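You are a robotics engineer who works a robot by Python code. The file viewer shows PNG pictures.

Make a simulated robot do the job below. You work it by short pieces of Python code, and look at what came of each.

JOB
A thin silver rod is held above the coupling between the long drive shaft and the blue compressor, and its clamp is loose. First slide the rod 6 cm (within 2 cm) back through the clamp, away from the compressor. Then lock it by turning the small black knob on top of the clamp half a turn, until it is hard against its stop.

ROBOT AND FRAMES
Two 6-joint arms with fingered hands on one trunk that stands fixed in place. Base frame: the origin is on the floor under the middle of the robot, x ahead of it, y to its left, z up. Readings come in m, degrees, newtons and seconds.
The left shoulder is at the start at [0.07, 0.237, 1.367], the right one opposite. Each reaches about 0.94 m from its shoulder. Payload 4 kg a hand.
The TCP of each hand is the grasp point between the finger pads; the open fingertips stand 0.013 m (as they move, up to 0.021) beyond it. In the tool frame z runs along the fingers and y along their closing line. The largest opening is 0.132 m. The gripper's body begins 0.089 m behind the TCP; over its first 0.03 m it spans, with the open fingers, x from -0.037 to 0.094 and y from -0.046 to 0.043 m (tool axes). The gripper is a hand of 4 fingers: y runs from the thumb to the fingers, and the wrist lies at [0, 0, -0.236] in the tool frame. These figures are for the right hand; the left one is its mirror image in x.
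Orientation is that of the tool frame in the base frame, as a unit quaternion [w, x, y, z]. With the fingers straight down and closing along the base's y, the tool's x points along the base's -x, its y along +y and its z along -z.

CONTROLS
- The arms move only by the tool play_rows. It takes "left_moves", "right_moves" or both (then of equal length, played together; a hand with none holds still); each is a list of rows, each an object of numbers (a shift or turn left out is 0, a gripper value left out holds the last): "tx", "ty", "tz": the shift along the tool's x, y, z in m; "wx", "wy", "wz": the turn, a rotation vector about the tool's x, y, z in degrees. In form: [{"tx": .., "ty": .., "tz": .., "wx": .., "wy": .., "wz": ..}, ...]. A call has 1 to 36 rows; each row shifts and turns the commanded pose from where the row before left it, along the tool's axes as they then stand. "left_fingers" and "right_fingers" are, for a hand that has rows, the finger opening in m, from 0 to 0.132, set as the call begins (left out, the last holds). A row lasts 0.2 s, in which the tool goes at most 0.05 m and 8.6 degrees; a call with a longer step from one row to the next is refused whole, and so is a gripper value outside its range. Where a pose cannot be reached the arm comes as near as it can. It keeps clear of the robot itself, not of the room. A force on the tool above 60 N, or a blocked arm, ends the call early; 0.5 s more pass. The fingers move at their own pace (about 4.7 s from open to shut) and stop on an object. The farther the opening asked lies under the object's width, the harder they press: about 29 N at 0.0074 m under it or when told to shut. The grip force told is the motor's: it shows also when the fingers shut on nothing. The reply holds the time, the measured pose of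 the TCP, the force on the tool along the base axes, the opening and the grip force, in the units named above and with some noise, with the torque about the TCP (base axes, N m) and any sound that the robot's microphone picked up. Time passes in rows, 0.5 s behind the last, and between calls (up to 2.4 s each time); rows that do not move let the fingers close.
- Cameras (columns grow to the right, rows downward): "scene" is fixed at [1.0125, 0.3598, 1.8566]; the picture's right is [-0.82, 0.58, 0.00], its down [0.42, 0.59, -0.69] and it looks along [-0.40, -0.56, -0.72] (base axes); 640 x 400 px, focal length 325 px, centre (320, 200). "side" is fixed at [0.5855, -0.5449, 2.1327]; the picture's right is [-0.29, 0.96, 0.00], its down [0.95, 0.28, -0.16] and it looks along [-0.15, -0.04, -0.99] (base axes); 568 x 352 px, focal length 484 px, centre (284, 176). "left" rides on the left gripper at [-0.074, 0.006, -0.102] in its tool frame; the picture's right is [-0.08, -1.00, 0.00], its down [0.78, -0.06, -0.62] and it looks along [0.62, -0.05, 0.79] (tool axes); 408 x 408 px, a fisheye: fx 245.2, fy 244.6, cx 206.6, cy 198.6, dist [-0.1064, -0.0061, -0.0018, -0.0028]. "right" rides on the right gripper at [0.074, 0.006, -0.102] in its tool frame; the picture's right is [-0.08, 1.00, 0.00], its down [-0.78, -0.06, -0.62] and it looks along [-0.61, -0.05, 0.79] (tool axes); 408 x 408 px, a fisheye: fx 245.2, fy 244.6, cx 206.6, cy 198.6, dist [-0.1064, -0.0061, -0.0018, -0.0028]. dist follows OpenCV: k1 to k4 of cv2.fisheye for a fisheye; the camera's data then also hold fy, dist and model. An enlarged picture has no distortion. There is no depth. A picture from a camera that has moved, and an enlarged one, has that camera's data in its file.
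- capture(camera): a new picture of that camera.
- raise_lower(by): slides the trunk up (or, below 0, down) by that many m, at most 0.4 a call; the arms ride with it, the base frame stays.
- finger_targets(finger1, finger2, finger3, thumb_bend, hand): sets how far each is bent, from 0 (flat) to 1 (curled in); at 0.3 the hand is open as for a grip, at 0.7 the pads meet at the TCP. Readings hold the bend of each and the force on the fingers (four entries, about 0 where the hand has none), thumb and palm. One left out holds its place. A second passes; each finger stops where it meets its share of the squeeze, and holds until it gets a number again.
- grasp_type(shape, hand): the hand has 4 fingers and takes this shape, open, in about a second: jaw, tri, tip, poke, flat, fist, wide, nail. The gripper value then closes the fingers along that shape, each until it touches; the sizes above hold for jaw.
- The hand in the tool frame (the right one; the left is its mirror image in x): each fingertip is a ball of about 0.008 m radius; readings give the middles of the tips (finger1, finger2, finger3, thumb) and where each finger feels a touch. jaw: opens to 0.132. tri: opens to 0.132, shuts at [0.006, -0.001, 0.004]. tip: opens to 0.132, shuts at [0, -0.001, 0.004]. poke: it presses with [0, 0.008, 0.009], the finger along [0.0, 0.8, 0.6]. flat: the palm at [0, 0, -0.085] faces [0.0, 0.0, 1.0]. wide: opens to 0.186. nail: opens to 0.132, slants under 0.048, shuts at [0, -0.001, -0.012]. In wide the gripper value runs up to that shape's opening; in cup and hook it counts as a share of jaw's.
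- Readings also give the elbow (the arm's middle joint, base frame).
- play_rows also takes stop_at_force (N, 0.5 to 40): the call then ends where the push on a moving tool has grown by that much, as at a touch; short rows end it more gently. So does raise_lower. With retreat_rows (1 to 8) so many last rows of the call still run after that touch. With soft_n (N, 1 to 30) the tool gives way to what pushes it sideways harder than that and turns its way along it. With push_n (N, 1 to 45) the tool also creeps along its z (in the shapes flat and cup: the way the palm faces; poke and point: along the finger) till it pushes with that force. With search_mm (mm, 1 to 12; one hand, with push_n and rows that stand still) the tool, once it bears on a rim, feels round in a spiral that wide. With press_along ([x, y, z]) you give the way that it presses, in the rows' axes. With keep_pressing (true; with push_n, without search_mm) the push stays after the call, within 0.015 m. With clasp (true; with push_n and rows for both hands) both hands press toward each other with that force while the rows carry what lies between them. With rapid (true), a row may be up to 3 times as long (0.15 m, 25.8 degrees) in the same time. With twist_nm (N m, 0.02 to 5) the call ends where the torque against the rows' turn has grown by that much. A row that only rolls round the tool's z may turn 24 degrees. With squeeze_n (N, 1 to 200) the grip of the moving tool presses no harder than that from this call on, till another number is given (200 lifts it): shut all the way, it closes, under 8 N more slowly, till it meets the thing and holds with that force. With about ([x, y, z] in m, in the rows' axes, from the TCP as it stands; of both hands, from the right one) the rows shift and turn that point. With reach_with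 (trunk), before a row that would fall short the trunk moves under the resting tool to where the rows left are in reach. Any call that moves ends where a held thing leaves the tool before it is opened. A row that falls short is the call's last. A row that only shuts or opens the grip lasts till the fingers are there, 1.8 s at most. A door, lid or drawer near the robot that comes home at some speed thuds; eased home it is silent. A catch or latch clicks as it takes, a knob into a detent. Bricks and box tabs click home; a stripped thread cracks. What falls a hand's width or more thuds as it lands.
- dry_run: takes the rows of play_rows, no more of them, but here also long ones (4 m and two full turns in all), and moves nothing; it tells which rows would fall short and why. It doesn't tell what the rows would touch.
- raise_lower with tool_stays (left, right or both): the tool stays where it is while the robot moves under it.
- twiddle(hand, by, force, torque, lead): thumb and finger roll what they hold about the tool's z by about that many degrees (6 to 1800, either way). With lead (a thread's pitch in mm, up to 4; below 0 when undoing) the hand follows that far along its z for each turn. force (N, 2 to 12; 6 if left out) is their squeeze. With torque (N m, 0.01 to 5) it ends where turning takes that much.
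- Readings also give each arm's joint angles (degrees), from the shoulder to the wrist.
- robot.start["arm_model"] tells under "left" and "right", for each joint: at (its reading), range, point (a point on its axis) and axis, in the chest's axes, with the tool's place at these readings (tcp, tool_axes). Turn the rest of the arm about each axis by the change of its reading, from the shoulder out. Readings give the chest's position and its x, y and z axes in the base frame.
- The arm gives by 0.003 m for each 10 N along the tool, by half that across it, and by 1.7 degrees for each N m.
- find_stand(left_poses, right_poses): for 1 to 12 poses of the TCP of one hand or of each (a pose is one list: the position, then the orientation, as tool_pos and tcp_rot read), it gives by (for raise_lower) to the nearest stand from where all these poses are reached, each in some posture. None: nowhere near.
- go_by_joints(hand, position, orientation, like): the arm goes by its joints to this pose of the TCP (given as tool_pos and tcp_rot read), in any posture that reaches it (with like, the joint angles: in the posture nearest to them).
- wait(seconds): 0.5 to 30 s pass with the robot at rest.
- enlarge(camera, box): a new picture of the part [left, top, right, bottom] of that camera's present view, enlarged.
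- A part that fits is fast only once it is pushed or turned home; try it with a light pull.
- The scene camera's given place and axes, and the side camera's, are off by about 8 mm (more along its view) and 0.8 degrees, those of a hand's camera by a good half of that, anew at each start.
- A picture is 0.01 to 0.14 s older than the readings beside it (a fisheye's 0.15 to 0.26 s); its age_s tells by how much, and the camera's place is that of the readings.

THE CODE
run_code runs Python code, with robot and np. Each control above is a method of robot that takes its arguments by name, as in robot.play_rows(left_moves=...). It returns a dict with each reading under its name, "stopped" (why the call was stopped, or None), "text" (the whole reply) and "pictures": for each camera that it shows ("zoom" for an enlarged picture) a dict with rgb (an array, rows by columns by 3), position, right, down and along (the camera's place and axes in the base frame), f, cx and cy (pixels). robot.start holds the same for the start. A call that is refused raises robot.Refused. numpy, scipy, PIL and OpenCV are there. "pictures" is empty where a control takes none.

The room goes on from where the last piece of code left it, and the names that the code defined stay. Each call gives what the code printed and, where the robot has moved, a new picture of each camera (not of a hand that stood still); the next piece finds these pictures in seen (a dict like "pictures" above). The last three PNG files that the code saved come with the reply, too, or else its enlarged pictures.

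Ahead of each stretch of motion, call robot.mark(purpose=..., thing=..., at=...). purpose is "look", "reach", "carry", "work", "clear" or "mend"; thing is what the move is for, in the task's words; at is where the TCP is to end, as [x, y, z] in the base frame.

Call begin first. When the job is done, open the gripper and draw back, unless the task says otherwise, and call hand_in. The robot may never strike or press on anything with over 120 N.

Request:
begin()

```text
The code runs in /workdir/runs/start0.
t: 0.0
left_tool_pos: [0.6994, 0.2361, 0.9406]
left_tcp_rot: [0.0, 0.0, 1.0, 0.0]
left_wrist_force: [0.1, 0.3, 1.2]
left_ft_torque: [-0.03, 0.02, 0.01]
left_opening: 0.1319
left_gripper_force: 0.1
left_shape: jaw
left_bend: [0.3, 0.3, 0.3, 0.3]
left_finger forces: [0.0, 0.0, 0.1, 0.0, 0.0, 0.0]
left_fingertips: [[-0.0227, 0.0738, 0.0045], [-0.0006, 0.0738, 0.005], [0.0235, 0.0734, 0.0048], [0.0006, -0.0755, 0.004]]
left_joint angles: [47.9, 0.0, 0.0, 52.1, 0.0, -100.0, 90.0]
left_elbow: [0.3569, 0.2373, 1.1494]
right_tool_pos: [0.322, -0.4277, 1.3542]
right_tcp_rot: [0.0, -0.001, 1.0, 0.0]
right_wrist_force: [0.2, 0.2, 0.2]
right_ft_torque: [-0.03, -0.03, -0.02]
right_opening: 0.1317
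right_gripper_force: 0.0
right_shape: jaw
right_bend: [0.3, 0.3, 0.3, 0.3]
right_finger forces: [0.0, 0.0, 0.0, 0.0, 0.0, 0.1]
right_fingertips: [[0.0228, 0.0746, 0.005], [-0.0001, 0.0745, 0.0052], [-0.0226, 0.0743, 0.005], [-0.0007, -0.0752, 0.0031]]
right_joint angles: [33.5, 104.0, 0.0, 123.6, -59.7, 110.4, 124.9]
right_elbow: [0.0473, -0.5815, 1.4571]
trunk travel left (down, up): [-0.849, 0.091]
chest position: [0.0005, -0.0004, 1.3659]
chest axes: [[1.0, 0.0001, -0.0003], [-0.0001, 1.0, 0.0001], [0.0003, -0.0001, 1.0]]
at 0 s; pictures: scene, right, left, side
```

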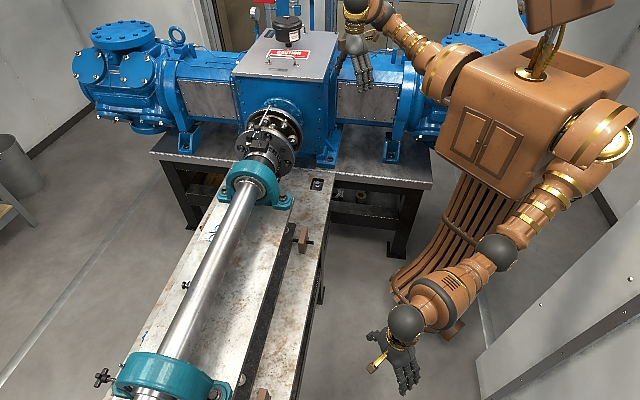

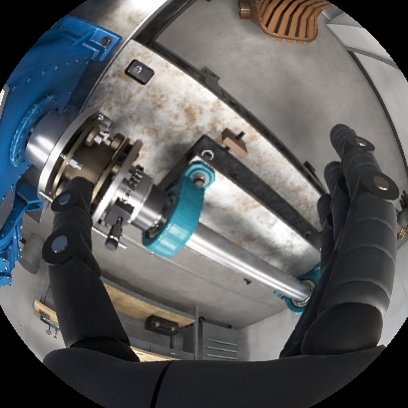

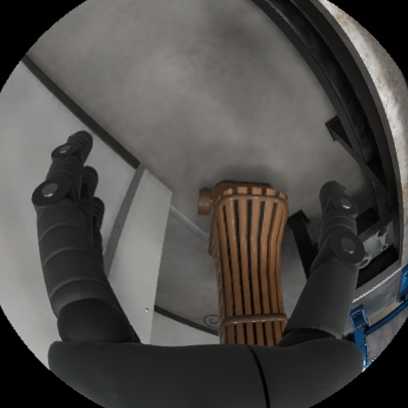

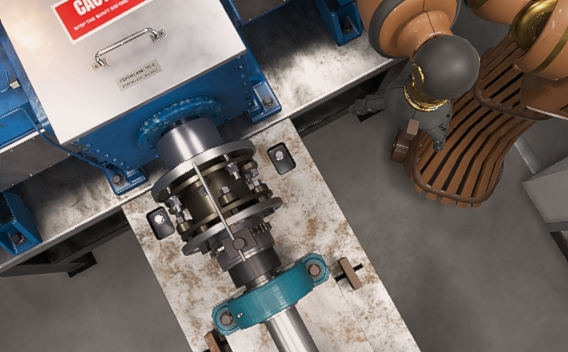

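```python
from PIL import Image
def save(p,name): Image.fromarray(np.asarray(p['rgb']).astype(np.uint8)).save(name)
z1=robot.enlarge(camera='side',box=[170,150,290,270])['pictures']['zoom']
z2=robot.enlarge(camera='scene',box=[225,95,305,175])['pictures']['zoom']
z3=robot.enlarge(camera='right',box=[50,150,170,270])['pictures']['zoom']
for z in (z1,z2,z3): print({k:(v if k!='rgb' else np.shape(v)) for k,v in z.items()})
print(robot.start.keys())
print(robot.start['arm_model'])
for k,z in robot.start['pictures'].items(): print(k,{k:(v if k!='rgb' else np.shape(v)) for k,v in z.items()})
```

```text
{'position': array([ 0.5855, -0.5449,  2.1327]), 'right': array([-0.2852,  0.9585,  0.    ]), 'down': array([ 0.9467,  0.2817, -0.1563]), 'along': array([-0.1498, -0.0446, -0.9877]), 'f': 1418.4, 'cx': 442.4, 'cy': 76.3, 'age_s': 0.141, 'rgb': (352, 568, 3)}
{'position': array([1.0125, 0.3598, 1.8566]), 'right': array([-0.8176,  0.5757,  0.    ]), 'down': array([ 0.4166,  0.5916, -0.6902]), 'along': array([-0.3974, -0.5644, -0.7236]), 'f': 1623.2, 'cx': 595.0, 'cy': 525.0, 'age_s': 0.111, 'rgb': (400, 640, 3)}
{'position': array([ 0.2477, -0.421 ,  1.4557]), 'right': array([ 7.950e-02,  9.968e-01, -6.000e-04]), 'down': array([ 0.7855, -0.0622,  0.6158]), 'along': array([ 0.6138, -0.0495, -0.7879]), 'f': 587.9, 'cx': 496.4, 'cy': 165.0, 'age_s': 0.196, 'rgb': (408, 408, 3)}
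dict_keys(['stopped', 'text', 't', 'left_tool_pos', 'left_tcp_rot', 'left_wrist_force', 'left_ft_torque', 'left_opening', 'left_gripper_force', 'left_shape', 'left_bend', 'left_finger forces', 'left_fingertips', 'left_joint angles', 'left_elbow', 'right_tool_pos', 'right_tcp_rot', 'right_wrist_force', 'right_ft_torque', 'right_opening', 'right_gripper_force', 'right_shape', 'right_bend', 'right_finger forces', 'right_fingertips', 'right_joint angles', 'right_elbow', 'trunk travel left (down, up)', 'chest position', 'chest axes', 'pictures', 'arm_model'])
{'left': {'at': [47.91, 0.0, 0.0, 52.12, -0.02, -100.04, 89.97], 'range': [[-66.0, 170.0], [-23.0, 147.0], [0.0, 0.0], [2.0, 144.0], [-164.0, 164.0], [-115.0, 115.0], [-172.0, 172.0]], 'point': [[0.0696, 0.1639, 0.0003], [0.0696, 0.2368, 0.0003], [0.1494, 0.2368, -0.0718], [0.3566, 0.2368, -0.2167], [0.4697, 0.2368, -0.2284], [0.6984, 0.2368, -0.1879], [0.6984, 0.2368, -0.2429]], 'axis': [[0.0, -1.0, 0.0001], [0.6701, 0.0, 0.7423], [0.0, 0.0, 0.0], [0.0, -1.0, 0.0001], [-0.9847, 0.0, -0.1745], [0.0001, -1.0, -0.0002], [-0.0002, -0.0002, 1.0]], 'slides': [False, False, False, False, False, False, False], 'tcp': [0.6984, 0.2369, -0.4242], 'tool_axes': [[-1.0, 0.0004, -0.0002], [0.0004, 1.0, 0.0002], [0.0002, 0.0002, -1.0]]}, 'right': {'at': [33.52, 104.05, 0.0, 123.56, -59.66, 110.37, 124.88], 'range': [[-66.0, 170.0], [-23.0, 147.0], [0.0, 0.0], [2.0, 144.0], [-164.0, 164.0], [-115.0, 115.0], [-172.0, 172.0]], 'point': [[0.0696, -0.1637, 0.0003], [0.0696, -0.2366, 0.0003], [0.0552, -0.3409, 0.0221], [0.0476, -0.5843, 0.0901], [0.1425, -0.551, 0.143], [0.3211, -0.4264, 0.2239], [0.3211, -0.4264, 0.1689]], 'axis': [[0.0, -1.0, 0.0001], [-0.8336, 0.0, -0.5524], [0.0, 0.0, 0.0], [-0.5359, 0.2428, 0.8086], [0.7687, 0.5364, 0.3484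], [-0.572, 0.8202, -0.0006], [0.0006, -0.0003, -1.0]], 'slides': [False, False, False, False, False, False, False], 'tcp': [0.3212, -0.4264, -0.0124], 'tool_axes': [[-1.0, -0.0002, -0.0006], [-0.0002, 1.0, -0.0003], [0.0006, -0.0003, -1.0]]}}
scene {'position': array([1.0125, 0.3598, 1.8566]), 'right': array([-0.8176,  0.5757,  0.    ]), 'down': array([ 0.4166,  0.5916, -0.6902]), 'along': array([-0.3974, -0.5644, -0.7236]), 'f': 324.6, 'cx': 320.0, 'cy': 200.0, 'age_s': 0.111, 'rgb': (400, 640, 3)}
right {'position': array([ 0.2477, -0.421 ,  1.4557]), 'right': array([ 7.950e-02,  9.968e-01, -6.000e-04]), 'down': array([ 0.7855, -0.0622,  0.6158]), 'along': array([ 0.6138, -0.0495, -0.7879]), 'f': 245.2, 'cx': 206.6, 'cy': 198.6, 'fy': 244.6, 'dist': array([-0.1064, -0.0061, -0.0018, -0.0028]), 'model': 'fisheye', 'age_s': 0.196, 'rgb': (408, 408, 3)}
left {'position': array([0.773 , 0.2419, 1.0434]), 'right': array([ 7.68e-02, -9.97e-01, -1.00e-04]), 'down': array([-0.7851, -0.0605,  0.6164]), 'along': array([-0.6146, -0.0473, -0.7874]), 'f': 245.2, 'cx': 206.6, 'cy': 198.6, 'fy': 244.6, 'dist': array([-0.1064, -0.0061, -0.0018, -0.0028]), 'model': 'fisheye', 'age_s': 0.176, 'rgb': (408, 408, 3)}
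side {'position': array([ 0.5855, -0.5449,  2.1327]), 'right': array([-0.2852,  0.9585,  0.    ]), 'down': array([ 0.9467,  0.2817, -0.1563]), 'along': array([-0.1498, -0.0446, -0.9877]), 'f': 483.6, 'cx': 284.0, 'cy': 176.0, 'age_s': 0.141, 'rgb': (352, 568, 3)}
at 0 s; pictures: 002_zoom.png, 003_zoom.png, 004_zoom.png
```

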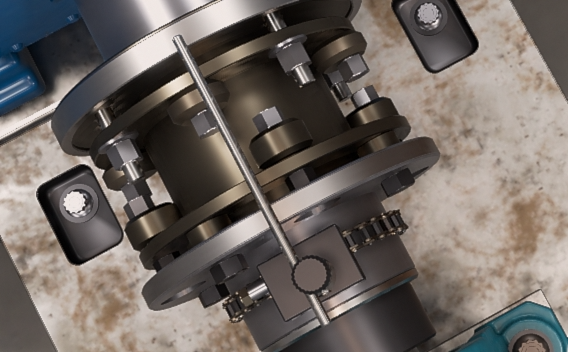

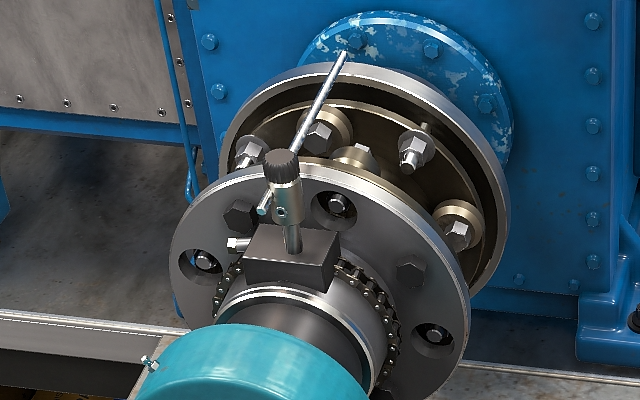

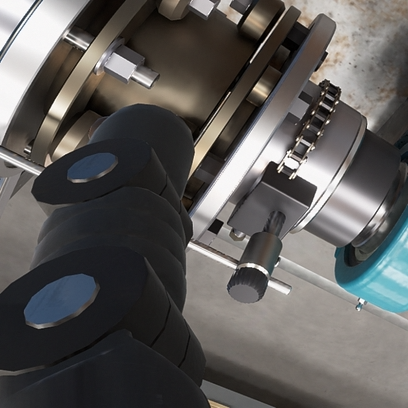

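```python
import cv2
def ray(p,u,v):
    if p.get('model')=='fisheye':
        K=np.array([[p['f'],0,p['cx']],[0,p['fy'],p['cy']],[0,0,1.]])
        x,y=cv2.fisheye.undistortPoints(np.array([[[u,v]]],float),K,np.array(p['dist'],float))[0,0]
    else: x=(u-p['cx'])/p['f']; y=(v-p['cy'])/p['f']
    d=np.array(p['along'])+x*np.array(p['right'])+y*np.array(p['down'])
    return np.array(p['position']),d/np.linalg.norm(d)
def tri(*obs):
    A=np.zeros((3,3));b=np.zeros(3);R=[ray(*o) for o in obs]
    for o,d in R:
        M=np.eye(3)-np.outer(d,d);A+=M;b+=M@o
    X=np.linalg.solve(A,b)
    return X,[round(float(np.linalg.norm(np.cross(X-o,d))),4) for o,d in R]
def proj(p,X):
    d=np.array(X)-p['position'];c=np.array([d@p['right'],d@p['down'],d@p['along']])
    if p.get('model')=='fisheye':
        K=np.array([[p['f'],0,p['cx']],[0,p['fy'],p['cy']],[0,0,1.]])
        return cv2.fisheye.distortPoints(np.array([[c[:2]/c[2]]]),K,np.array(p['dist'],float))[0,0]
    return np.array([p['cx']+p['f']*c[0]/c[2],p['cy']+p['f']*c[1]/c[2]])
np.set_printoptions(precision=4,suppress=True)
print('far',tri((z1,178,38),(z2,344,54)))
print('near',tri((z1,325,322),(z2,262,210)),tri((z1,325,322),(z2,262,210),(z3,289,290)))
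print('knob',tri((z1,311,274),(z2,281,159)),tri((z1,311,274),(z2,281,159),(z3,245,291)))
z4=robot.enlarge(camera='side',box=[208,220,268,270])['pictures']['zoom']
z5=robot.enlarge(camera='scene',box=[235,115,285,155])['pictures']['zoom']
z6=robot.enlarge(camera='right',box=[90,205,140,255])['pictures']['zoom']
```

```text
far (array([ 0.4652, -0.7819,  1.1313]), [0.0046, 0.0046])
near (array([ 0.6264, -0.6207,  1.13  ]), [0.0039, 0.0039]) (array([ 0.625 , -0.6243,  1.1276]), [0.0054, 0.0039, 0.0038])
knob (array([ 0.5975, -0.6377,  1.1551]), [0.004, 0.004]) (array([ 0.5954, -0.6423,  1.1523]), [0.0062, 0.0041, 0.0051])
at 0 s; pictures: 005_zoom.png, 006_zoom.png, 007_zoom.png
```

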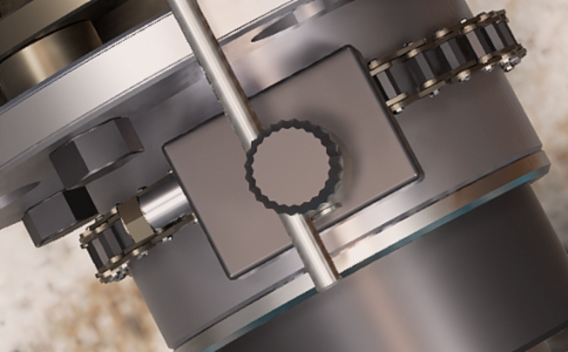

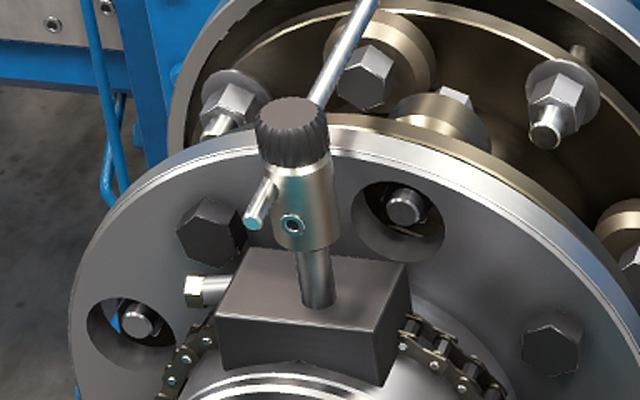

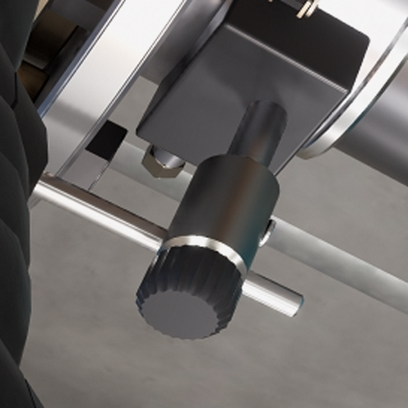

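```python
from scipy.optimize import least_squares
from scipy.spatial.transform import Rotation as Rot
K0=np.array([0.5975,-0.6377,1.155]); a=np.array([1,1,0])/2**.5; b=np.array([-1,1,0])/2**.5; ez=np.array([0,0,1.])
def hit(p,u,v,n,X0):
    o,d=ray(p,u,v); return o+d*((np.array(X0)-o)@n)/(d@n)
def loc(X): X=np.array(X)-K0; return np.array([X@a,X@b,X[2]+K0[2]])
# shaft side flange, front face outline
sc=[(170,270),(180,222),(205,190),(240,171),(320,170),(380,190),(430,233),(460,290),(464,340),(450,380)]
sd=[(150,308),(200,272),(250,238),(300,207),(350,183),(400,163),(438,160)]
def res(x):
    s,bb,zc,r=x;out=[]
    th=np.linspace(0,2*np.pi,720)
    P=np.array([K0[0],K0[1],zc])+s*a+bb*b+r*(np.outer(np.cos(th),b)+np.outer(np.sin(th),ez))
    for p,pts in((z2,sc),(z1,[sd[0],sd[-1]])):
        Q=np.array([proj(p,X) for X in P])
        for q in pts: out.append(np.min(np.linalg.norm(Q-q,axis=1)))
    return out
r=least_squares(res,[-0.04,0,0.98,0.13],diff_step=1e-2);print(r.x,r.fun)
for n,uv,z in [('flange1 top',(283,208),1.11),('olive1',(262,170),1.10),('nut',(266,118),1.08),('nut2',(205,122),1.08),('olive2',(205,75),1.1),('flange2',(185,45),1.11),('rodfar',(178,38),1.13),('rodnear',(325,322),1.13),('knob',(311,274),1.155)]:
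    print(n,loc(hit(z1,*uv,ez,[0,0,z])))
def Rq(q): return Rot.from_quat([q[1],q[2],q[3],q[0]])
def qR(R): q=R.as_quat(); return [q[3],q[0],q[1],q[2]]
def Rdown(yaw): return Rot.from_euler('z',yaw,degrees=True)*Rq([0,0,1,0])
def row(p0,R0,p1,R1):
    t=R0.inv().apply(np.array(p1)-p0); w=(R0.inv()*R1).as_rotvec(degrees=True)
    return dict(tx=float(t[0]),ty=float(t[1]),tz=float(t[2]),wx=float(w[0]),wy=float(w[1]),wz=float(w[2]))
S=robot.start
p0=np.array(S['right_tool_pos']);R0=Rq(S['right_tcp_rot'])
G=K0-0.115*a-0.008*b;G[2]=1.133
poses=[(p0,R0),(G+[0,0,.08],Rdown(45)),(G,Rdown(45)),(G+.06*a,Rdown(45)),(G+.06*a+[0,0,.06],Rdown(45)),(K0+[0,0,.04],Rdown(150)),(K0+[0,0,-.01],Rdown(150)),(K0+[0,0,-.01],Rdown(50)),(K0+[0,0,-.01],Rdown(-50))]
rows=[row(*poses[i],*poses[i+1]) for i in range(len(poses)-1)]
print(robot.dry_run(right_moves=rows)['text'])
```

```text
[-0.0435 -0.0079  0.985   0.1314] [1.3804 0.9893 0.6598 2.3386 1.7712 3.7266 0.28   4.6649 4.4186 1.4007
 0.6668 1.297 ]
flange1 top [-0.0554  0.0046  1.11  ]
olive1 [-0.0884  0.0032  1.1   ]
nut [-0.1244  0.0223  1.08  ]
nut2 [-0.1435 -0.0192  1.08  ]
olive2 [-0.1708 -0.0016  1.1   ]
flange2 [-0.1954 -0.0036  1.11  ]
rodfar [-0.1974 -0.0042  1.13  ]
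rodnear [ 0.031  -0.0048  1.13  ]
knob [-0.0015  0.0038  1.155 ]
right hand would fall short: row 1 (row 1: joint 5 at its end (1 is at the shoulder); short by 0.349 m and 40.0 degrees; another posture of the arm reaches the last pose; with reach_with the robot looks for a place from which the rows are in reach)
right fingertips at the last pose, as now bent (base frame): [[0.639, -0.572, 1.14], [0.654, -0.59, 1.14], [0.668, -0.607, 1.14], [0.539, -0.685, 1.141]]
at 0 s; pictures: scene, side
```

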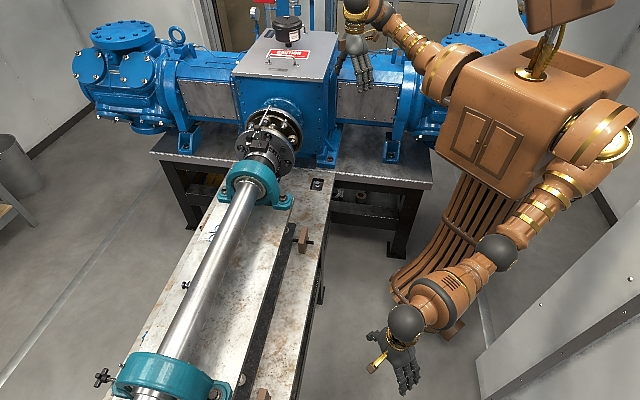

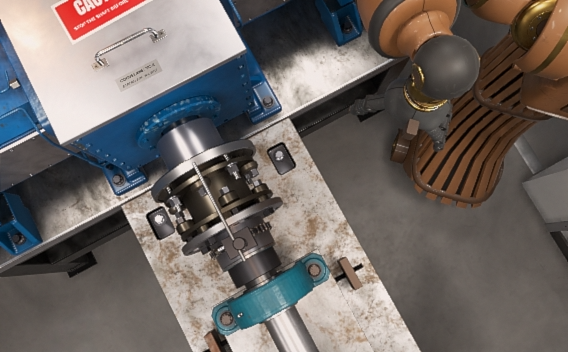

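```python
M=robot.start['arm_model']['right']
at=np.array(M['at']);rng=np.array(M['range']);PT=np.array(M['point']);AX=np.array(M['axis'])
idx=[0,1,3,4,5,6]
def fk(q,chest=np.array(S['chest position']),full=False):
    R=np.eye(3);t=np.zeros(3);pts=[]
    for i in range(7):
        pts.append(R@PT[i]+t+chest)
        if i==2: continue
        Ri=Rot.from_rotvec(AX[i]/np.linalg.norm(AX[i])*np.radians(q[i]-at[i])).as_matrix()
        t=t+R@(PT[i]-Ri@PT[i]);R=R@Ri
    p=R@np.array(M['tcp'])+t+chest;Rt=Rot.from_matrix(R@np.array(M['tool_axes']).T)
    return (p,Rt,pts) if full else (p,Rt)
def ik(p,R,q0,dz=0):
    ch=np.array(S['chest position'])+[0,0,dz]
    def f(x):
        q=np.zeros(7);q[idx]=x;pp,RR=fk(q,ch)
        return np.r_[(pp-p)*3,(RR*R.inv()).as_rotvec()]
    r=least_squares(f,np.array(q0)[idx]);q=np.zeros(7);q[idx]=r.x
    return q,np.linalg.norm(r.fun)
np.set_printoptions(precision=3,suppress=True,linewidth=150)
from scipy.spatial.transform import Slerp
q=at.copy()
for i in range(len(poses)-1):
    sl=Slerp([0,1],Rot.concatenate([poses[i][1],poses[i+1][1]]))
    for s in np.linspace(0,1,9)[1:]:
        q,e=ik(poses[i][0]*(1-s)+poses[i+1][0]*s,sl(s),q)
        if i==0 or s==1: print(i,s,q.round(1),round(e,4),fk(q,full=True)[2][3])
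rs=np.random.RandomState(0)
for nm,(P,R) in (('rod',poses[2]),('knob',poses[6])):
    sols=[]
    for k in range(60):
        q,e=ik(P,R,rs.uniform(rng[:,0],rng[:,1]));q=(q+180)%360-180
        if e<1e-4 and not any(np.abs(q-s).max()<1 for s in sols): sols.append(q)
    for s in sols: print(nm,s.round(1),np.all((s>=rng[:,0])&(s<=rng[:,1])),fk(s,full=True)[2][3])
```

```text
0 0.125 [ 36.6  90.    0.  117.8 -70.8 122.1 117.6] 0.0069 [ 0.095 -0.595  1.385]
0 0.25 [ 31.9  90.    0.  111.3 -77.2 119.9 103.4] 0.0126 [ 0.097 -0.595  1.383]
0 0.375 [ 27.6  90.    0.  104.7 -82.4 116.7  89.5] 0.0013 [ 0.098 -0.595  1.381]
0 0.5 [ 10.6 104.3   0.   96.6 -74.6  98.9  73.9] 0.0 [ 0.085 -0.584  1.459]
0 0.625 [ -2.4 111.9   0.   87.3 -68.   88.7  59.3] 0.0 [ 0.107 -0.57   1.499]
0 0.75 [-15.4 118.1   0.   76.5 -59.4  81.3  44.2] 0.0 [ 0.145 -0.553  1.521]
0 0.875 [-29.4 123.4   0.   63.3 -48.2  77.1  28. ] 0.0 [ 0.194 -0.536  1.523]
0 1.0 [-46.3 128.2   0.   45.3 -33.8  77.7  10.6] 0.0 [ 0.252 -0.519  1.497]
1 1.0 [-53.8 126.9   0.   48.  -30.4  68.7  10. ] 0.0 [ 0.262 -0.524  1.468]
2 1.0 [-57.5 133.2   0.   47.8 -25.1  67.8  13.1] 0.0 [ 0.294 -0.498  1.472]
3 1.0 [-51.7 133.8   0.   46.3 -27.7  74.3  13.8] 0.0 [ 0.284 -0.496  1.495]
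4 1.0 [-53.3 139.1   0.   47.7 -24.1  73.2 -87.4] 0.0 [ 0.306 -0.472  1.503]
5 1.0 [-57.7 138.6   0.   49.2 -22.5  67.8 -87.9] 0.0 [ 0.314 -0.474  1.483]
6 1.0 [-57.7 138.6   0.   49.1 -22.5  67.8  12.1] 0.0 [ 0.314 -0.474  1.483]
7 1.0 [-57.7 138.6   0.   49.2 -22.5  67.8 112.1] 0.0 [ 0.314 -0.474  1.483]
rod [  54.6   53.1    0.    48.1 -150.   111.9    9.8] True [ 0.264 -0.524  1.267]
rod [  54.6   53.1    0.    48.1   30.  -111.9 -170.2] True [ 0.264 -0.524  1.267]
rod [ -53.8  126.9    0.    48.1  149.5  -68.7 -170. ] True [ 0.262 -0.524  1.468]
rod [-53.8 126.9   0.   48.  -30.4  68.7  10. ] True [ 0.262 -0.524  1.468]
rod [-109.7  131.     0.   -27.6 -164.8 -103.9 -178.5] False [ 0.281 -0.507  1.258]
rod [110.4  49.    0.  -27.6 164.3  76.6   1.6] False [ 0.28  -0.507  1.478]
rod [ 110.4   49.     0.   -27.6  -15.7  -76.6 -178.4] False [ 0.28  -0.507  1.478]
knob [-57.7 138.6   0.   49.2 -22.5  67.8 -87.9] True [ 0.314 -0.474  1.483]
knob [-57.7 138.6   0.   49.2 157.5 -67.8  92.2] True [ 0.314 -0.474  1.484]
knob [109.3  38.6   0.  -28.8 -12.3 -76.9  85.9] False [ 0.324 -0.46   1.489]
knob [  60.9   41.4    0.    49.2   20.8 -115.1   91.5] False [ 0.32  -0.474  1.263]
knob [-106.1  141.4    0.   -28.8   10.3  105.8  -94.6] False [ 0.331 -0.46   1.259]
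knob [-106.1  141.4    0.   -28.8 -169.7 -105.8   85.4] False [ 0.331 -0.46   1.259]
knob [  60.9   41.5    0.    49.2 -159.2  115.1  -88.5] False [ 0.32  -0.474  1.263]
knob [109.3  38.6   0.  -28.8 167.8  76.9 -94.1] False [ 0.324 -0.46   1.489]
at 0 s; pictures: none, as the robot has not moved
```

```python
P=S['pictures']
for o in [((P['side'],245,50),(P['scene'],323,85)),((P['side'],52,145),(P['scene'],231,75))]:
    X,e=tri(*o);print(X,loc(X),e)
G=K0-0.14*a-0.0085*b;G[2]=1.133
H=G+[0,0,.06]
qH,e=ik(H,Rdown(45),np.array([-46,128,0,45,-33,77,10.]));print(qH,e)
def ease(s): return s*s*(3-2*s)
N=22
path=[fk(at+(qH-at)*ease(s)) for s in np.linspace(0,1,N+1)]
for p,R in path[::2]: print(p,loc(p),(R*Rdown(0).inv()).as_rotvec(degrees=True))
# same way with the fingers kept straight down
q=at.copy();path2=[]
for s,(p,R) in zip(np.linspace(0,1,N+1),path):
    p=p+(p0-path[0][0])*(1-ease(s));R=Rdown(45*ease(s));q,e=ik(p,R,q);path2.append((p,R));print(q.round(0),round(e,4))
path2[0]=(p0,R0)
rows=[row(*path2[i],*path2[i+1]) for i in range(N)]
print(max(np.linalg.norm([r['tx'],r['ty'],r['tz']]) for r in rows))
print(robot.dry_run(right_moves=rows)['text'])
```

```text
[ 0.21  -0.747  1.167] [-0.351  0.197  1.167] [0.0059, 0.0059]
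[ 0.514 -1.058  1.173] [-0.356 -0.238  1.173] [0.0007, 0.0007]
[-46.577 125.362   0.     45.491 -35.273  76.174   8.931] 8.796796920196769e-10
[ 0.322 -0.427  1.353] [-0.046  0.344  1.353] [-0.017 -0.034  0.011]
[ 0.327 -0.43   1.351] [-0.044  0.338  1.351] [1.428 0.986 1.142]
[ 0.341 -0.439  1.345] [-0.041  0.322  1.345] [5.273 3.229 4.005]
[ 0.363 -0.457  1.333] [-0.038  0.293  1.333] [10.462  5.164  7.715]
[ 0.39  -0.485  1.314] [-0.039  0.254  1.314] [15.418  5.558 11.618]
[ 0.419 -0.525  1.29 ] [-0.046  0.206  1.29 ] [18.39   4.153 15.631]
[ 0.445 -0.572  1.262] [-0.062  0.154  1.262] [18.253  1.758 20.181]
[ 0.465 -0.624  1.237] [-0.083  0.104  1.237] [15.118 -0.355 25.698]
[ 0.481 -0.671  1.216] [-0.106  0.058  1.216] [10.207 -1.317 32.044]
[ 0.493 -0.709  1.203] [-0.124  0.023  1.203] [ 5.16  -1.107 38.321]
[ 0.501 -0.734  1.195] [-0.136 -0.     1.195] [ 1.416 -0.386 43.127]
[ 0.505 -0.743  1.193] [-0.14  -0.008  1.193] [-0. -0. 45.]
[ 33. 104.   0. 123. -60. 110. 125.] 0.0
[ 33. 104.   0. 123. -60. 110. 124.] 0.0
[ 32. 105.   0. 123. -60. 109. 122.] 0.0
[ 31. 106.   0. 122. -61. 108. 120.] 0.0
[ 29. 106.   0. 121. -62. 107. 117.] 0.0
[ 26. 107.   0. 119. -63. 105. 113.] 0.0
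[ 24. 107.   0. 117. -64. 103. 108.] 0.0
[ 20. 108.   0. 114. -65. 101. 103.] 0.0
[ 17. 108.   0. 111. -67.  99.  97.] 0.0
[ 13. 109.   0. 108. -68.  97.  91.] 0.0
[  9. 109.   0. 104. -69.  94.  84.] 0.0
[  5. 110.   0. 100. -69.  91.  77.] 0.0
[ -0. 112.   0.  95. -68.  88.  69.] 0.0
[ -6. 113.   0.  89. -67.  85.  61.] 0.0
[-11. 115.   0.  84. -64.  82.  53.] 0.0
[-17. 117.   0.  78. -60.  79.  45.] 0.0
[-23. 119.   0.  72. -56.  77.  37.] 0.0
[-29. 121.   0.  65. -51.  76.  29.] 0.0
[-34. 122.   0.  60. -47.  75.  23.] 0.0
[-39. 123.   0.  54. -42.  75.  17.] 0.0
[-43. 124.   0.  50. -39.  75.  13.] 0.0
[-46. 125.   0.  47. -36.  76.  10.] 0.0
[-47. 125.   0.  45. -35.  76.   9.] 0.0
0.03085432200207695
every row is in reach
right fingertips at the last pose, as now bent (base frame): [[0.435, -0.706, 1.188], [0.451, -0.69, 1.188], [0.468, -0.674, 1.188], [0.556, -0.795, 1.189]]
at 0 s; pictures: scene, side
```

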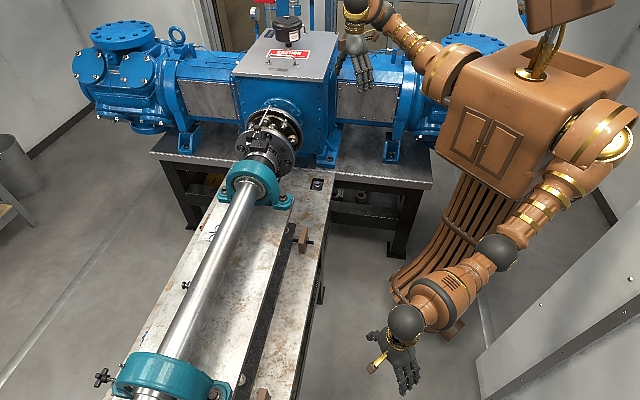

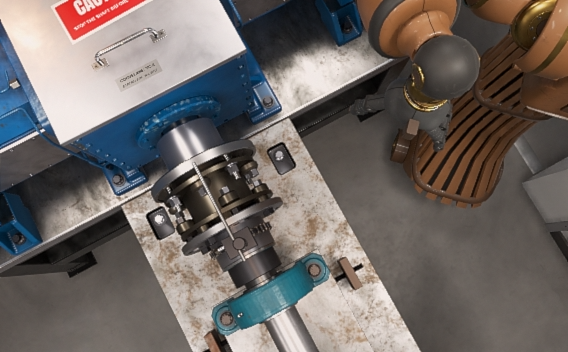

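```python
robot.mark(purpose='reach',thing='thin silver rod',at=[float(x) for x in G])
r=robot.grasp_type(shape='tip',hand='right')
r=robot.play_rows(right_moves=rows,right_fingers=0.04)
cmd=path2[-1]
def show(r):
    print('\n'.join(l for l in r['text'].split('\n') if not l.startswith('left_')))
show(r)
```

```text
t: 5.8
right_tool_pos: [0.5026, -0.7422, 1.1925]
right_tcp_rot: [-0.001, -0.382, 0.924, 0.001]
right_wrist_force: [0.5, -0.7, -0.3]
right_ft_torque: [0.01, -0.01, 0.0]
right_opening: 0.0399
right_gripper_force: 0.0
right_shape: tip
right_bend: [0.01, 0.58, 0.01, 0.58]
right_finger forces: [0.0, 0.1, 0.1, 0.0, 0.0, 0.0]
right_fingertips: [[0.0222, 0.1024, -0.0117], [0.0001, 0.028, 0.0049], [-0.023, 0.1019, -0.0117], [-0.0003, -0.03, 0.0042]]
right_joint angles: [-46.0, 125.1, 0.0, 46.1, -35.9, 76.0, 9.3]
right_elbow: [0.2383, -0.5312, 1.4878]
right joints allow a turn about the tool's z of: [160.0, -180.0]
trunk travel left (down, up): [-0.849, 0.091]
chest position: [0.0007, -0.0004, 1.3659]
chest axes: [[1.0, 0.0, -0.0004], [0.0, 1.0, 0.0001], [0.0004, -0.0001, 1.0]]
at 6 s; pictures: scene, right, side
```

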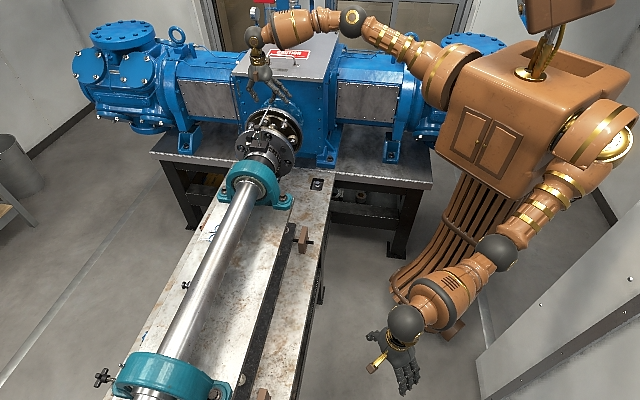

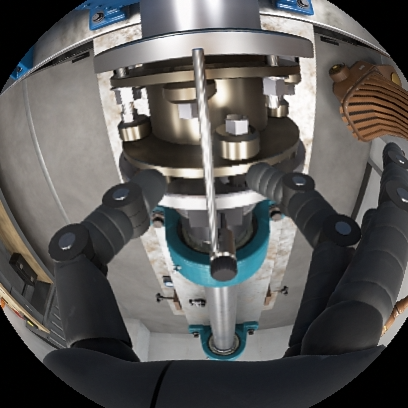

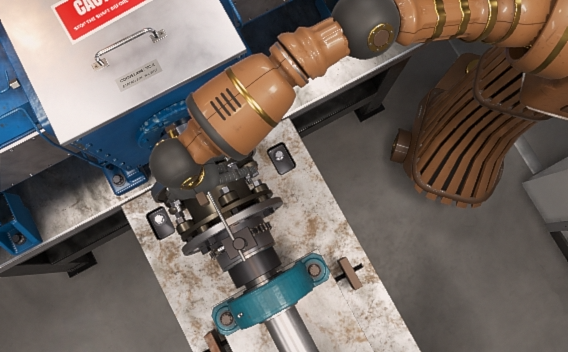

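```python
rH=r; seenH=dict(seen)
def pose(r): return np.array(r['right_tool_pos']),Rq(r['right_tcp_rot'])
def tips(r): p,R=pose(r); return p+R.apply(np.array(r['right_fingertips']))
def overlay(p,pts,name,scale=2,rad=None):
    im=cv2.resize(np.asarray(p['rgb']).astype(np.uint8),None,fx=scale,fy=scale,interpolation=cv2.INTER_CUBIC)
    for i,X in enumerate(pts):
        u=proj(p,X)*scale
        if np.all(np.abs(u)<5000):
            c=tuple(int(round(x)) for x in u);cv2.drawMarker(im,c,(255,0,0),cv2.MARKER_CROSS,9,1)
            if rad and rad[i]: cv2.circle(im,c,int(rad[i]*p['f']*scale/((np.array(X)-p['position'])@p['along'])),(0,255,0),1)
    Image.fromarray(im).save(name)
h1=robot.enlarge(camera='right',box=[120,130,300,310])['pictures']['zoom']
h2=robot.enlarge(camera='right',box=[193,235,253,295])['pictures']['zoom']
h3=robot.enlarge(camera='right',box=[168,25,228,85])['pictures']['zoom']
s1=robot.enlarge(camera='scene',box=[225,70,305,150])['pictures']['zoom']
far=np.array([0.4652,-0.7819,1.1313]);near=np.array([0.6264,-0.6207,1.13])
T=tips(r)
overlay(h1,[T[1],T[3],K0,near],'a.png',rad=[.008,.008,0,0])
overlay(s1,[*T,K0,near,far],'b.png',rad=[.008]*4+[0]*3)
Image.fromarray(np.hstack([h2['rgb'],h3['rgb']]).astype(np.uint8)).save('c.png')
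print(proj(h3,far),proj(h2,K0))
for z in (h1,h2,h3): print({k:v for k,v in z.items() if k!='rgb'})
```

```text
[214.144 329.154] [208.248 280.43 ]
{'position': array([ 0.447, -0.791,  1.294]), 'right': array([-0.649,  0.761, -0.001]), 'down': array([0.599, 0.512, 0.616]), 'along': array([ 0.469,  0.399, -0.788]), 'f': 465.4, 'cx': 194.8, 'cy': 149.2, 'age_s': 0.185}
{'position': array([ 0.447, -0.791,  1.294]), 'right': array([-0.649,  0.761, -0.001]), 'down': array([0.599, 0.512, 0.616]), 'along': array([ 0.469,  0.399, -0.788]), 'f': 1448.8, 'cx': 96.7, 'cy': -217.9, 'age_s': 0.185}
{'position': array([ 0.447, -0.791,  1.294]), 'right': array([-0.649,  0.761, -0.001]), 'down': array([0.599, 0.512, 0.616]), 'along': array([ 0.469,  0.399, -0.788]), 'f': 908.8, 'cx': 247.7, 'cy': 876.8, 'age_s': 0.185}
at 6 s; pictures: a.png, b.png, c.png
```

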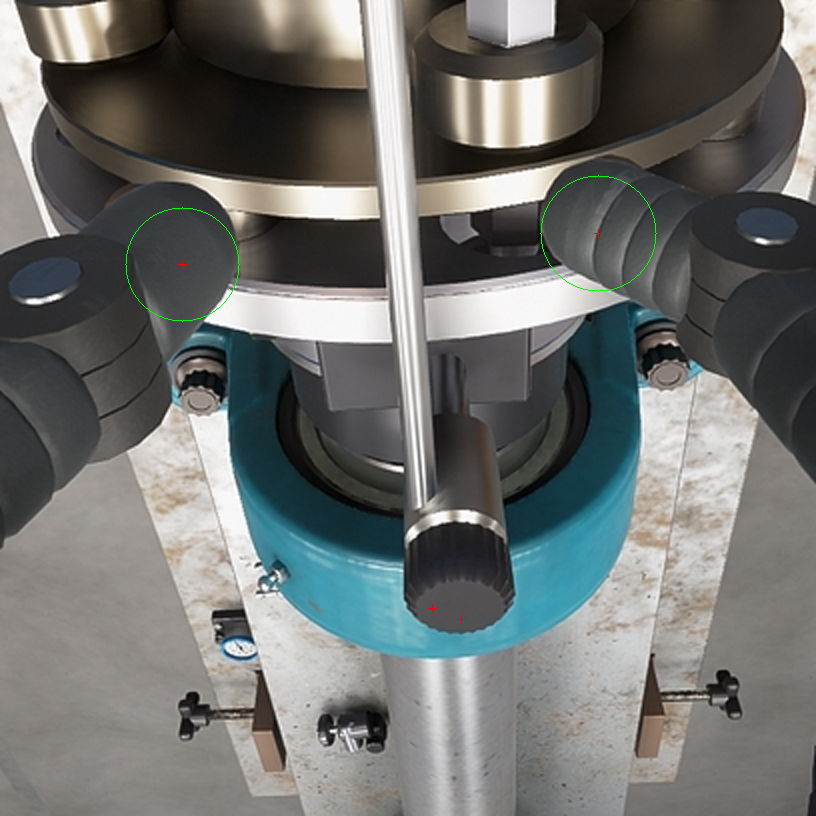

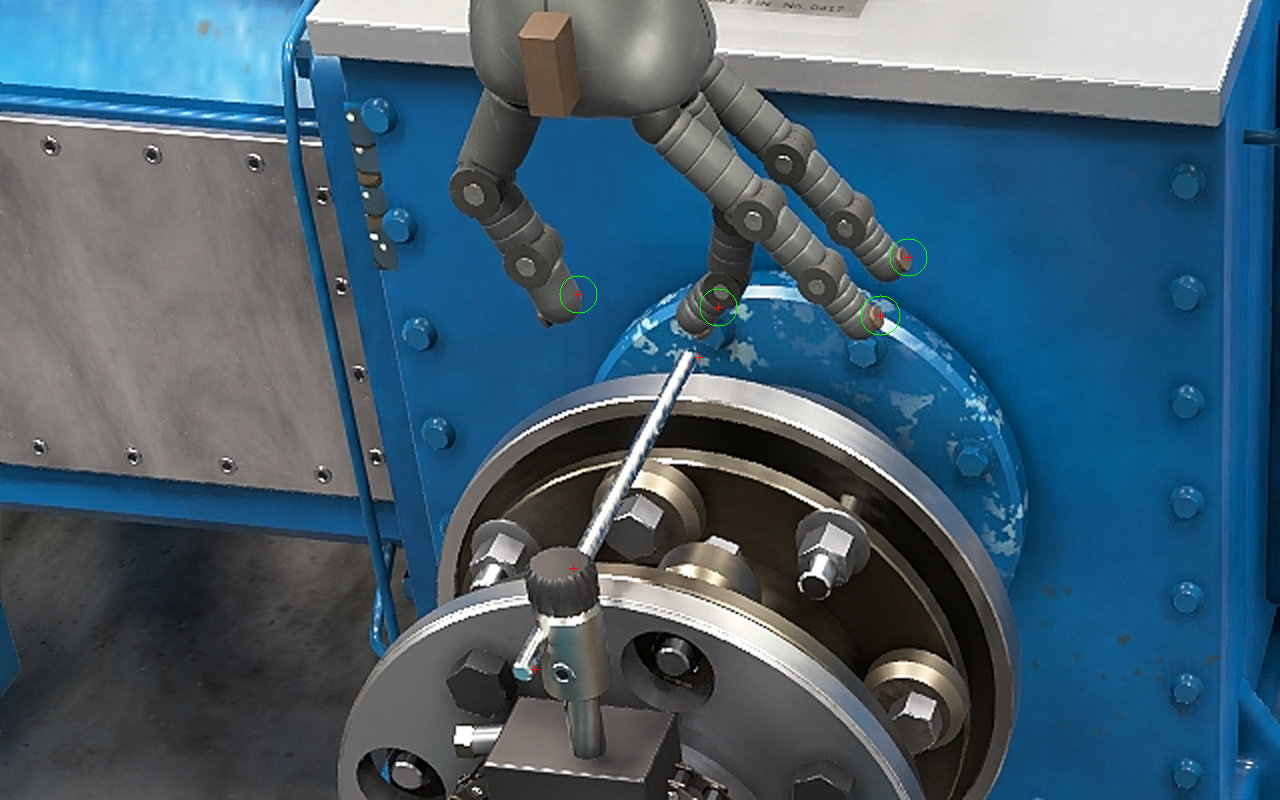

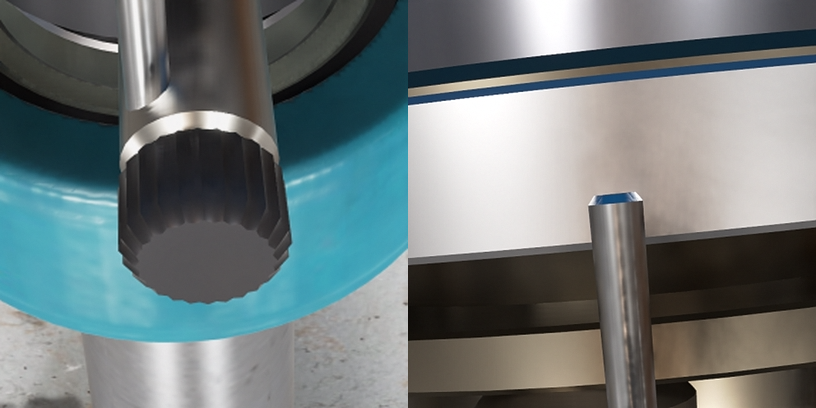

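```python
RS=Rq(S['right_tcp_rot']);RH=pose(rH)[1]
# (camera key, picture, tool rotation or None, feature, u, v, sigma px)
OBS=[('side',z4,None,'knob',293,167,2),('scene',z5,None,'knob',288,114,2),('right',z6,RS,'knob',177,312,4),('right',h2,RH,'knob',209,261,5),
('side',z4,None,'near',328,287,2),('scene',z5,None,'near',253,222,2),('right',z6,RS,'near',300,305,4),
('side',z1,None,'far',177,37,1.5),('scene',s1,None,'far',344,178,1.5),('right',h3,RH,'far',207,197,4),
('side',z4,None,'A',163,146,3),('side',z4,None,'B',354,44,3),('side',z4,None,'C',424,178,3),('side',z4,None,'D',232,280,3),
('scene',z5,None,'A',248,248,3),('scene',z5,None,'B',405,262,3),('scene',z5,None,'C',376,332,3),('scene',z5,None,'D',215,314,3),
('right',z6,RS,'A',135,132,4),('right',z6,RS,'B',220,25,4),('right',z6,RS,'C',350,92,4),
('right',h1,RH,'A',164,204,2),('right',h1,RH,'B',264,200.5,2),
('scene',s1,None,T[3],279,152.5,2),('scene',s1,None,T[1],348,159,2),('scene',s1,None,T[2],431,161.5,2),('scene',s1,None,T[0],445,132.5,2),
('right',h1,RH,T[3],90,121,5),('right',h1,RH,T[1],300,107,4)]
def corr(p,Rt,c):
    dp,dr=c[:3],c[3:]
    if Rt is not None: dp=Rt.apply(dp);dr=Rt.apply(dr)
    Rc=Rot.from_rotvec(dr);q=dict(p);q['position']=p['position']+dp
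    for k in('right','down','along'): q[k]=Rc.apply(np.array(p[k]))
    return q
CI={'side':0,'scene':1,'right':2}
def ba(OBS,level=(('near','far'),('A','B'),('B','C'),('C','D')),verbose=True):
    names=sorted({o[3] for o in OBS if isinstance(o[3],str)})
    x0=np.r_[np.zeros(18),np.concatenate([tri(*[(o[1],o[4],o[5]) for o in OBS if isinstance(o[3],str) and o[3]==n])[0] for n in names])]
    sig=np.r_[[.007]*3,[.012]*3,[.007]*3,[.012]*3,[.004]*3,[.007]*3]
    def f(x):
        F={n:x[18+3*i:21+3*i] for i,n in enumerate(names)};out=[]
        for c,p,Rt,n,u,v,s in OBS:
            X=F[n] if isinstance(n,str) else n
            out+=list((proj(corr(p,Rt,x[6*CI[c]:6*CI[c]+6]),X)-[u,v])/s)
        out+=[(F[m][2]-F[n][2])/.0005 for m,n in level]
        return np.r_[out,x[:18]/sig]
    r=least_squares(f,x0,x_scale=1e-3);C=np.linalg.inv(r.jac.T@r.jac);sd=np.sqrt(np.diag(C))
    F={n:r.x[18+3*i:21+3*i] for i,n in enumerate(names)}
    if verbose:
        print(r.fun[:2*len(OBS)].round(1));print(r.x[:18].reshape(3,6).round(4))
        for i,n in enumerate(names): print(n,F[n].round(4),loc(F[n]).round(4),sd[18+3*i:21+3*i].round(4))
    return F,r.x[:18].reshape(3,6)
np.set_printoptions(precision=4,suppress=True,linewidth=150)
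F,CC=ba(OBS)
d=F['near']-F['far'];print(np.linalg.norm(d),np.degrees(np.arctan2(d[1],d[0])))
```

```text
[-2.6 -2.2  1.4  4.6 -0.9 -4.5 -1.1  7.1  0.4 -0.6 -0.8  2.  -1.4 -0.9 -3.  -4.4 -0.6 -1.5  0.8  2.2  3.9  2.9  0.6  4.6  0.4  0.3  1.1  0.1 -0.3
 -2.4 -0.5 -2.1  0.8 -2.8 -1.1 -1.8  0.4  4.1  1.6  3.5  0.6  2.  -0.8 -8.5  3.4 -9.8  0.2  0.   0.7 -0.   0.   0.1  0.1  0.6 -2.9 -0.4 -0.2  0.1]
[[-0.0069 -0.0105  0.032   0.0171 -0.0071  0.0206]
 [-0.001   0.0013 -0.0199 -0.0133  0.0082 -0.0045]
 [-0.0056 -0.0008  0.0067 -0.0021 -0.0173 -0.0281]]
A [ 0.6056 -0.6731  1.0868] [-0.0193 -0.0307  1.0868] [0.001  0.0013 0.0013]
B [ 0.5596 -0.6287  1.0864] [-0.0204  0.0332  1.0864] [0.001  0.0013 0.0013]
C [ 0.5888 -0.5961  1.0854] [0.0233 0.0355 1.0854] [0.0012 0.0014 0.0013]
D [ 0.6366 -0.6428  1.085 ] [ 0.0241 -0.0312  1.085 ] [0.0012 0.0015 0.0014]
far [ 0.4594 -0.7863  1.1363] [-0.2027 -0.0074  1.1363] [0.0009 0.0011 0.0013]
knob [ 0.5959 -0.6331  1.1585] [0.0021 0.0044 1.1585] [0.0009 0.0011 0.0011]
near [ 0.627  -0.6117  1.1369] [ 0.0392 -0.0024  1.1369] [0.001  0.0013 0.0013]
0.242037692377377 46.1795245210969
at 6 s; pictures: none, as the robot has not moved
```

```python
OBS[21]=('right',h1,RH,'D',164,204,2);OBS[22]=('right',h1,RH,'C',264,200.5,2)
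F,CC=ba(OBS)
d=F['near']-F['far'];print(np.linalg.norm(d),np.degrees(np.arctan2(d[1],d[0])))
```

```text
[-0.3  0.1  0.6 -0.4  0.9  0.3 -0.3 -0.3  0.8 -0.2 -0.7  0.3 -1.2 -0.1  0.  -0.7 -0.1  0.1 -0.1  0.2  0.1  0.3 -0.7  0.4 -0.1  0.2 -0.1 -0.2  0.5
 -0.4  0.5 -0.  -0.2  0.  -0.2  0.1 -0.3  0.5  0.5 -0.7  0.1 -0.2  0.3  0.3  0.3 -0.2  0.   0.1  0.5 -0.1 -0.3  0.2 -0.5  0.4 -0.5  0.4  0.6 -0.1]
[[-0.0016 -0.      0.0032 -0.0077  0.0007 -0.0005]
 [-0.0011 -0.0023 -0.0004 -0.0029 -0.0019 -0.0086]
 [-0.0045 -0.0005  0.0016 -0.0009  0.0019 -0.0005]]
A [ 0.5983 -0.6927  1.0695] [-0.0383 -0.0395  1.0695] [0.0011 0.0014 0.0014]
B [ 0.5516 -0.6458  1.0696] [-0.0382  0.0267  1.0696] [0.0011 0.0014 0.0014]
C [ 0.5846 -0.6123  1.0696] [0.0088 0.0271 1.0696] [0.0011 0.0013 0.0014]
D [ 0.631  -0.6601  1.0696] [ 0.0078 -0.0395  1.0696] [0.0011 0.0014 0.0014]
far [ 0.4565 -0.7903  1.1297] [-0.2076 -0.0082  1.1297] [0.001  0.0012 0.0014]
knob [ 0.5921 -0.6435  1.1571] [-0.0079 -0.0003  1.1571] [0.0009 0.0011 0.0011]
near [ 0.6222 -0.6256  1.1298] [ 0.026  -0.0089  1.1298] [0.001  0.0013 0.0013]
0.23360100500239087 44.841548999612726
at 6 s; pictures: none, as the robot has not moved
```

```python
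F0=dict(F)
def line(p0,R0,p1,R1,n):
    sl=Slerp([0,1],Rot.concatenate([R0,R1]))
    return [(p0+(p1-p0)*ease(s),sl(ease(s))) for s in np.linspace(0,1,n+1)]
def torows(path): return [row(*path[i],*path[i+1]) for i in range(len(path)-1)]
print('cmd',cmd[0],'meas',pose(r)[0])
G=K0-0.142*a-0.0075*b;G[2]=1.134
robot.mark(purpose='reach',thing='thin silver rod',at=[float(x) for x in G])
r=robot.play_rows(right_moves=torows(line(cmd[0],cmd[1],G,Rdown(45),6)),right_fingers=0.022);cmd=(G,Rdown(45))
show(r);print(G,loc(pose(r)[0]))
rG=r
h4=robot.enlarge(camera='right',box=[150,120,270,240])['pictures']['zoom']
s2=robot.enlarge(camera='scene',box=[235,100,295,150])['pictures']['zoom']
T=tips(r);rp=F['far']+d/np.linalg.norm(d)*((pose(r)[0]-F['far'])@a)
overlay(corr(h4,pose(r)[1],CC[2]),[T[1],T[3],rp],'a.png',rad=[.008,.008,.004])
overlay(corr(s2,None,CC[1]),[*T,rp],'b.png',rad=[.008]*4+[.004])
```

```text
cmd [ 0.5045 -0.7427  1.193 ] meas [ 0.5026 -0.7422  1.1925]
t: 7.5
right_tool_pos: [0.5025, -0.7429, 1.1331]
right_tcp_rot: [-0.001, -0.382, 0.924, 0.001]
right_wrist_force: [-0.1, 0.4, 0.3]
right_ft_torque: [0.0, -0.01, -0.02]
right_opening: 0.0211
right_gripper_force: 0.0
right_shape: tip
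right_bend: [0.05, 0.64, 0.05, 0.64]
right_finger forces: [0.0, 0.0, 0.0, 0.0, 0.1, 0.0]
right_fingertips: [[0.0227, 0.098, -0.0071], [0.0006, 0.0188, 0.0051], [-0.0228, 0.0986, -0.0082], [0.0001, -0.0215, 0.004]]
right_joint angles: [-51.9, 124.1, 0.0, 47.8, -33.1, 69.4, 8.6]
right_elbow: [0.2482, -0.534, 1.4668]
right joints allow a turn about the tool's z of: [160.0, -180.0]
trunk travel left (down, up): [-0.849, 0.091]
chest position: [0.0006, -0.0004, 1.3659]
chest axes: [[1.0, 0.0, -0.0004], [0.0, 1.0, 0.0001], [0.0004, -0.0001, 1.0]]
[ 0.5024 -0.7434  1.134 ] [-0.1416 -0.0072  1.1331]
at 7 s; pictures: scene, right, side, a.png, b.png
```

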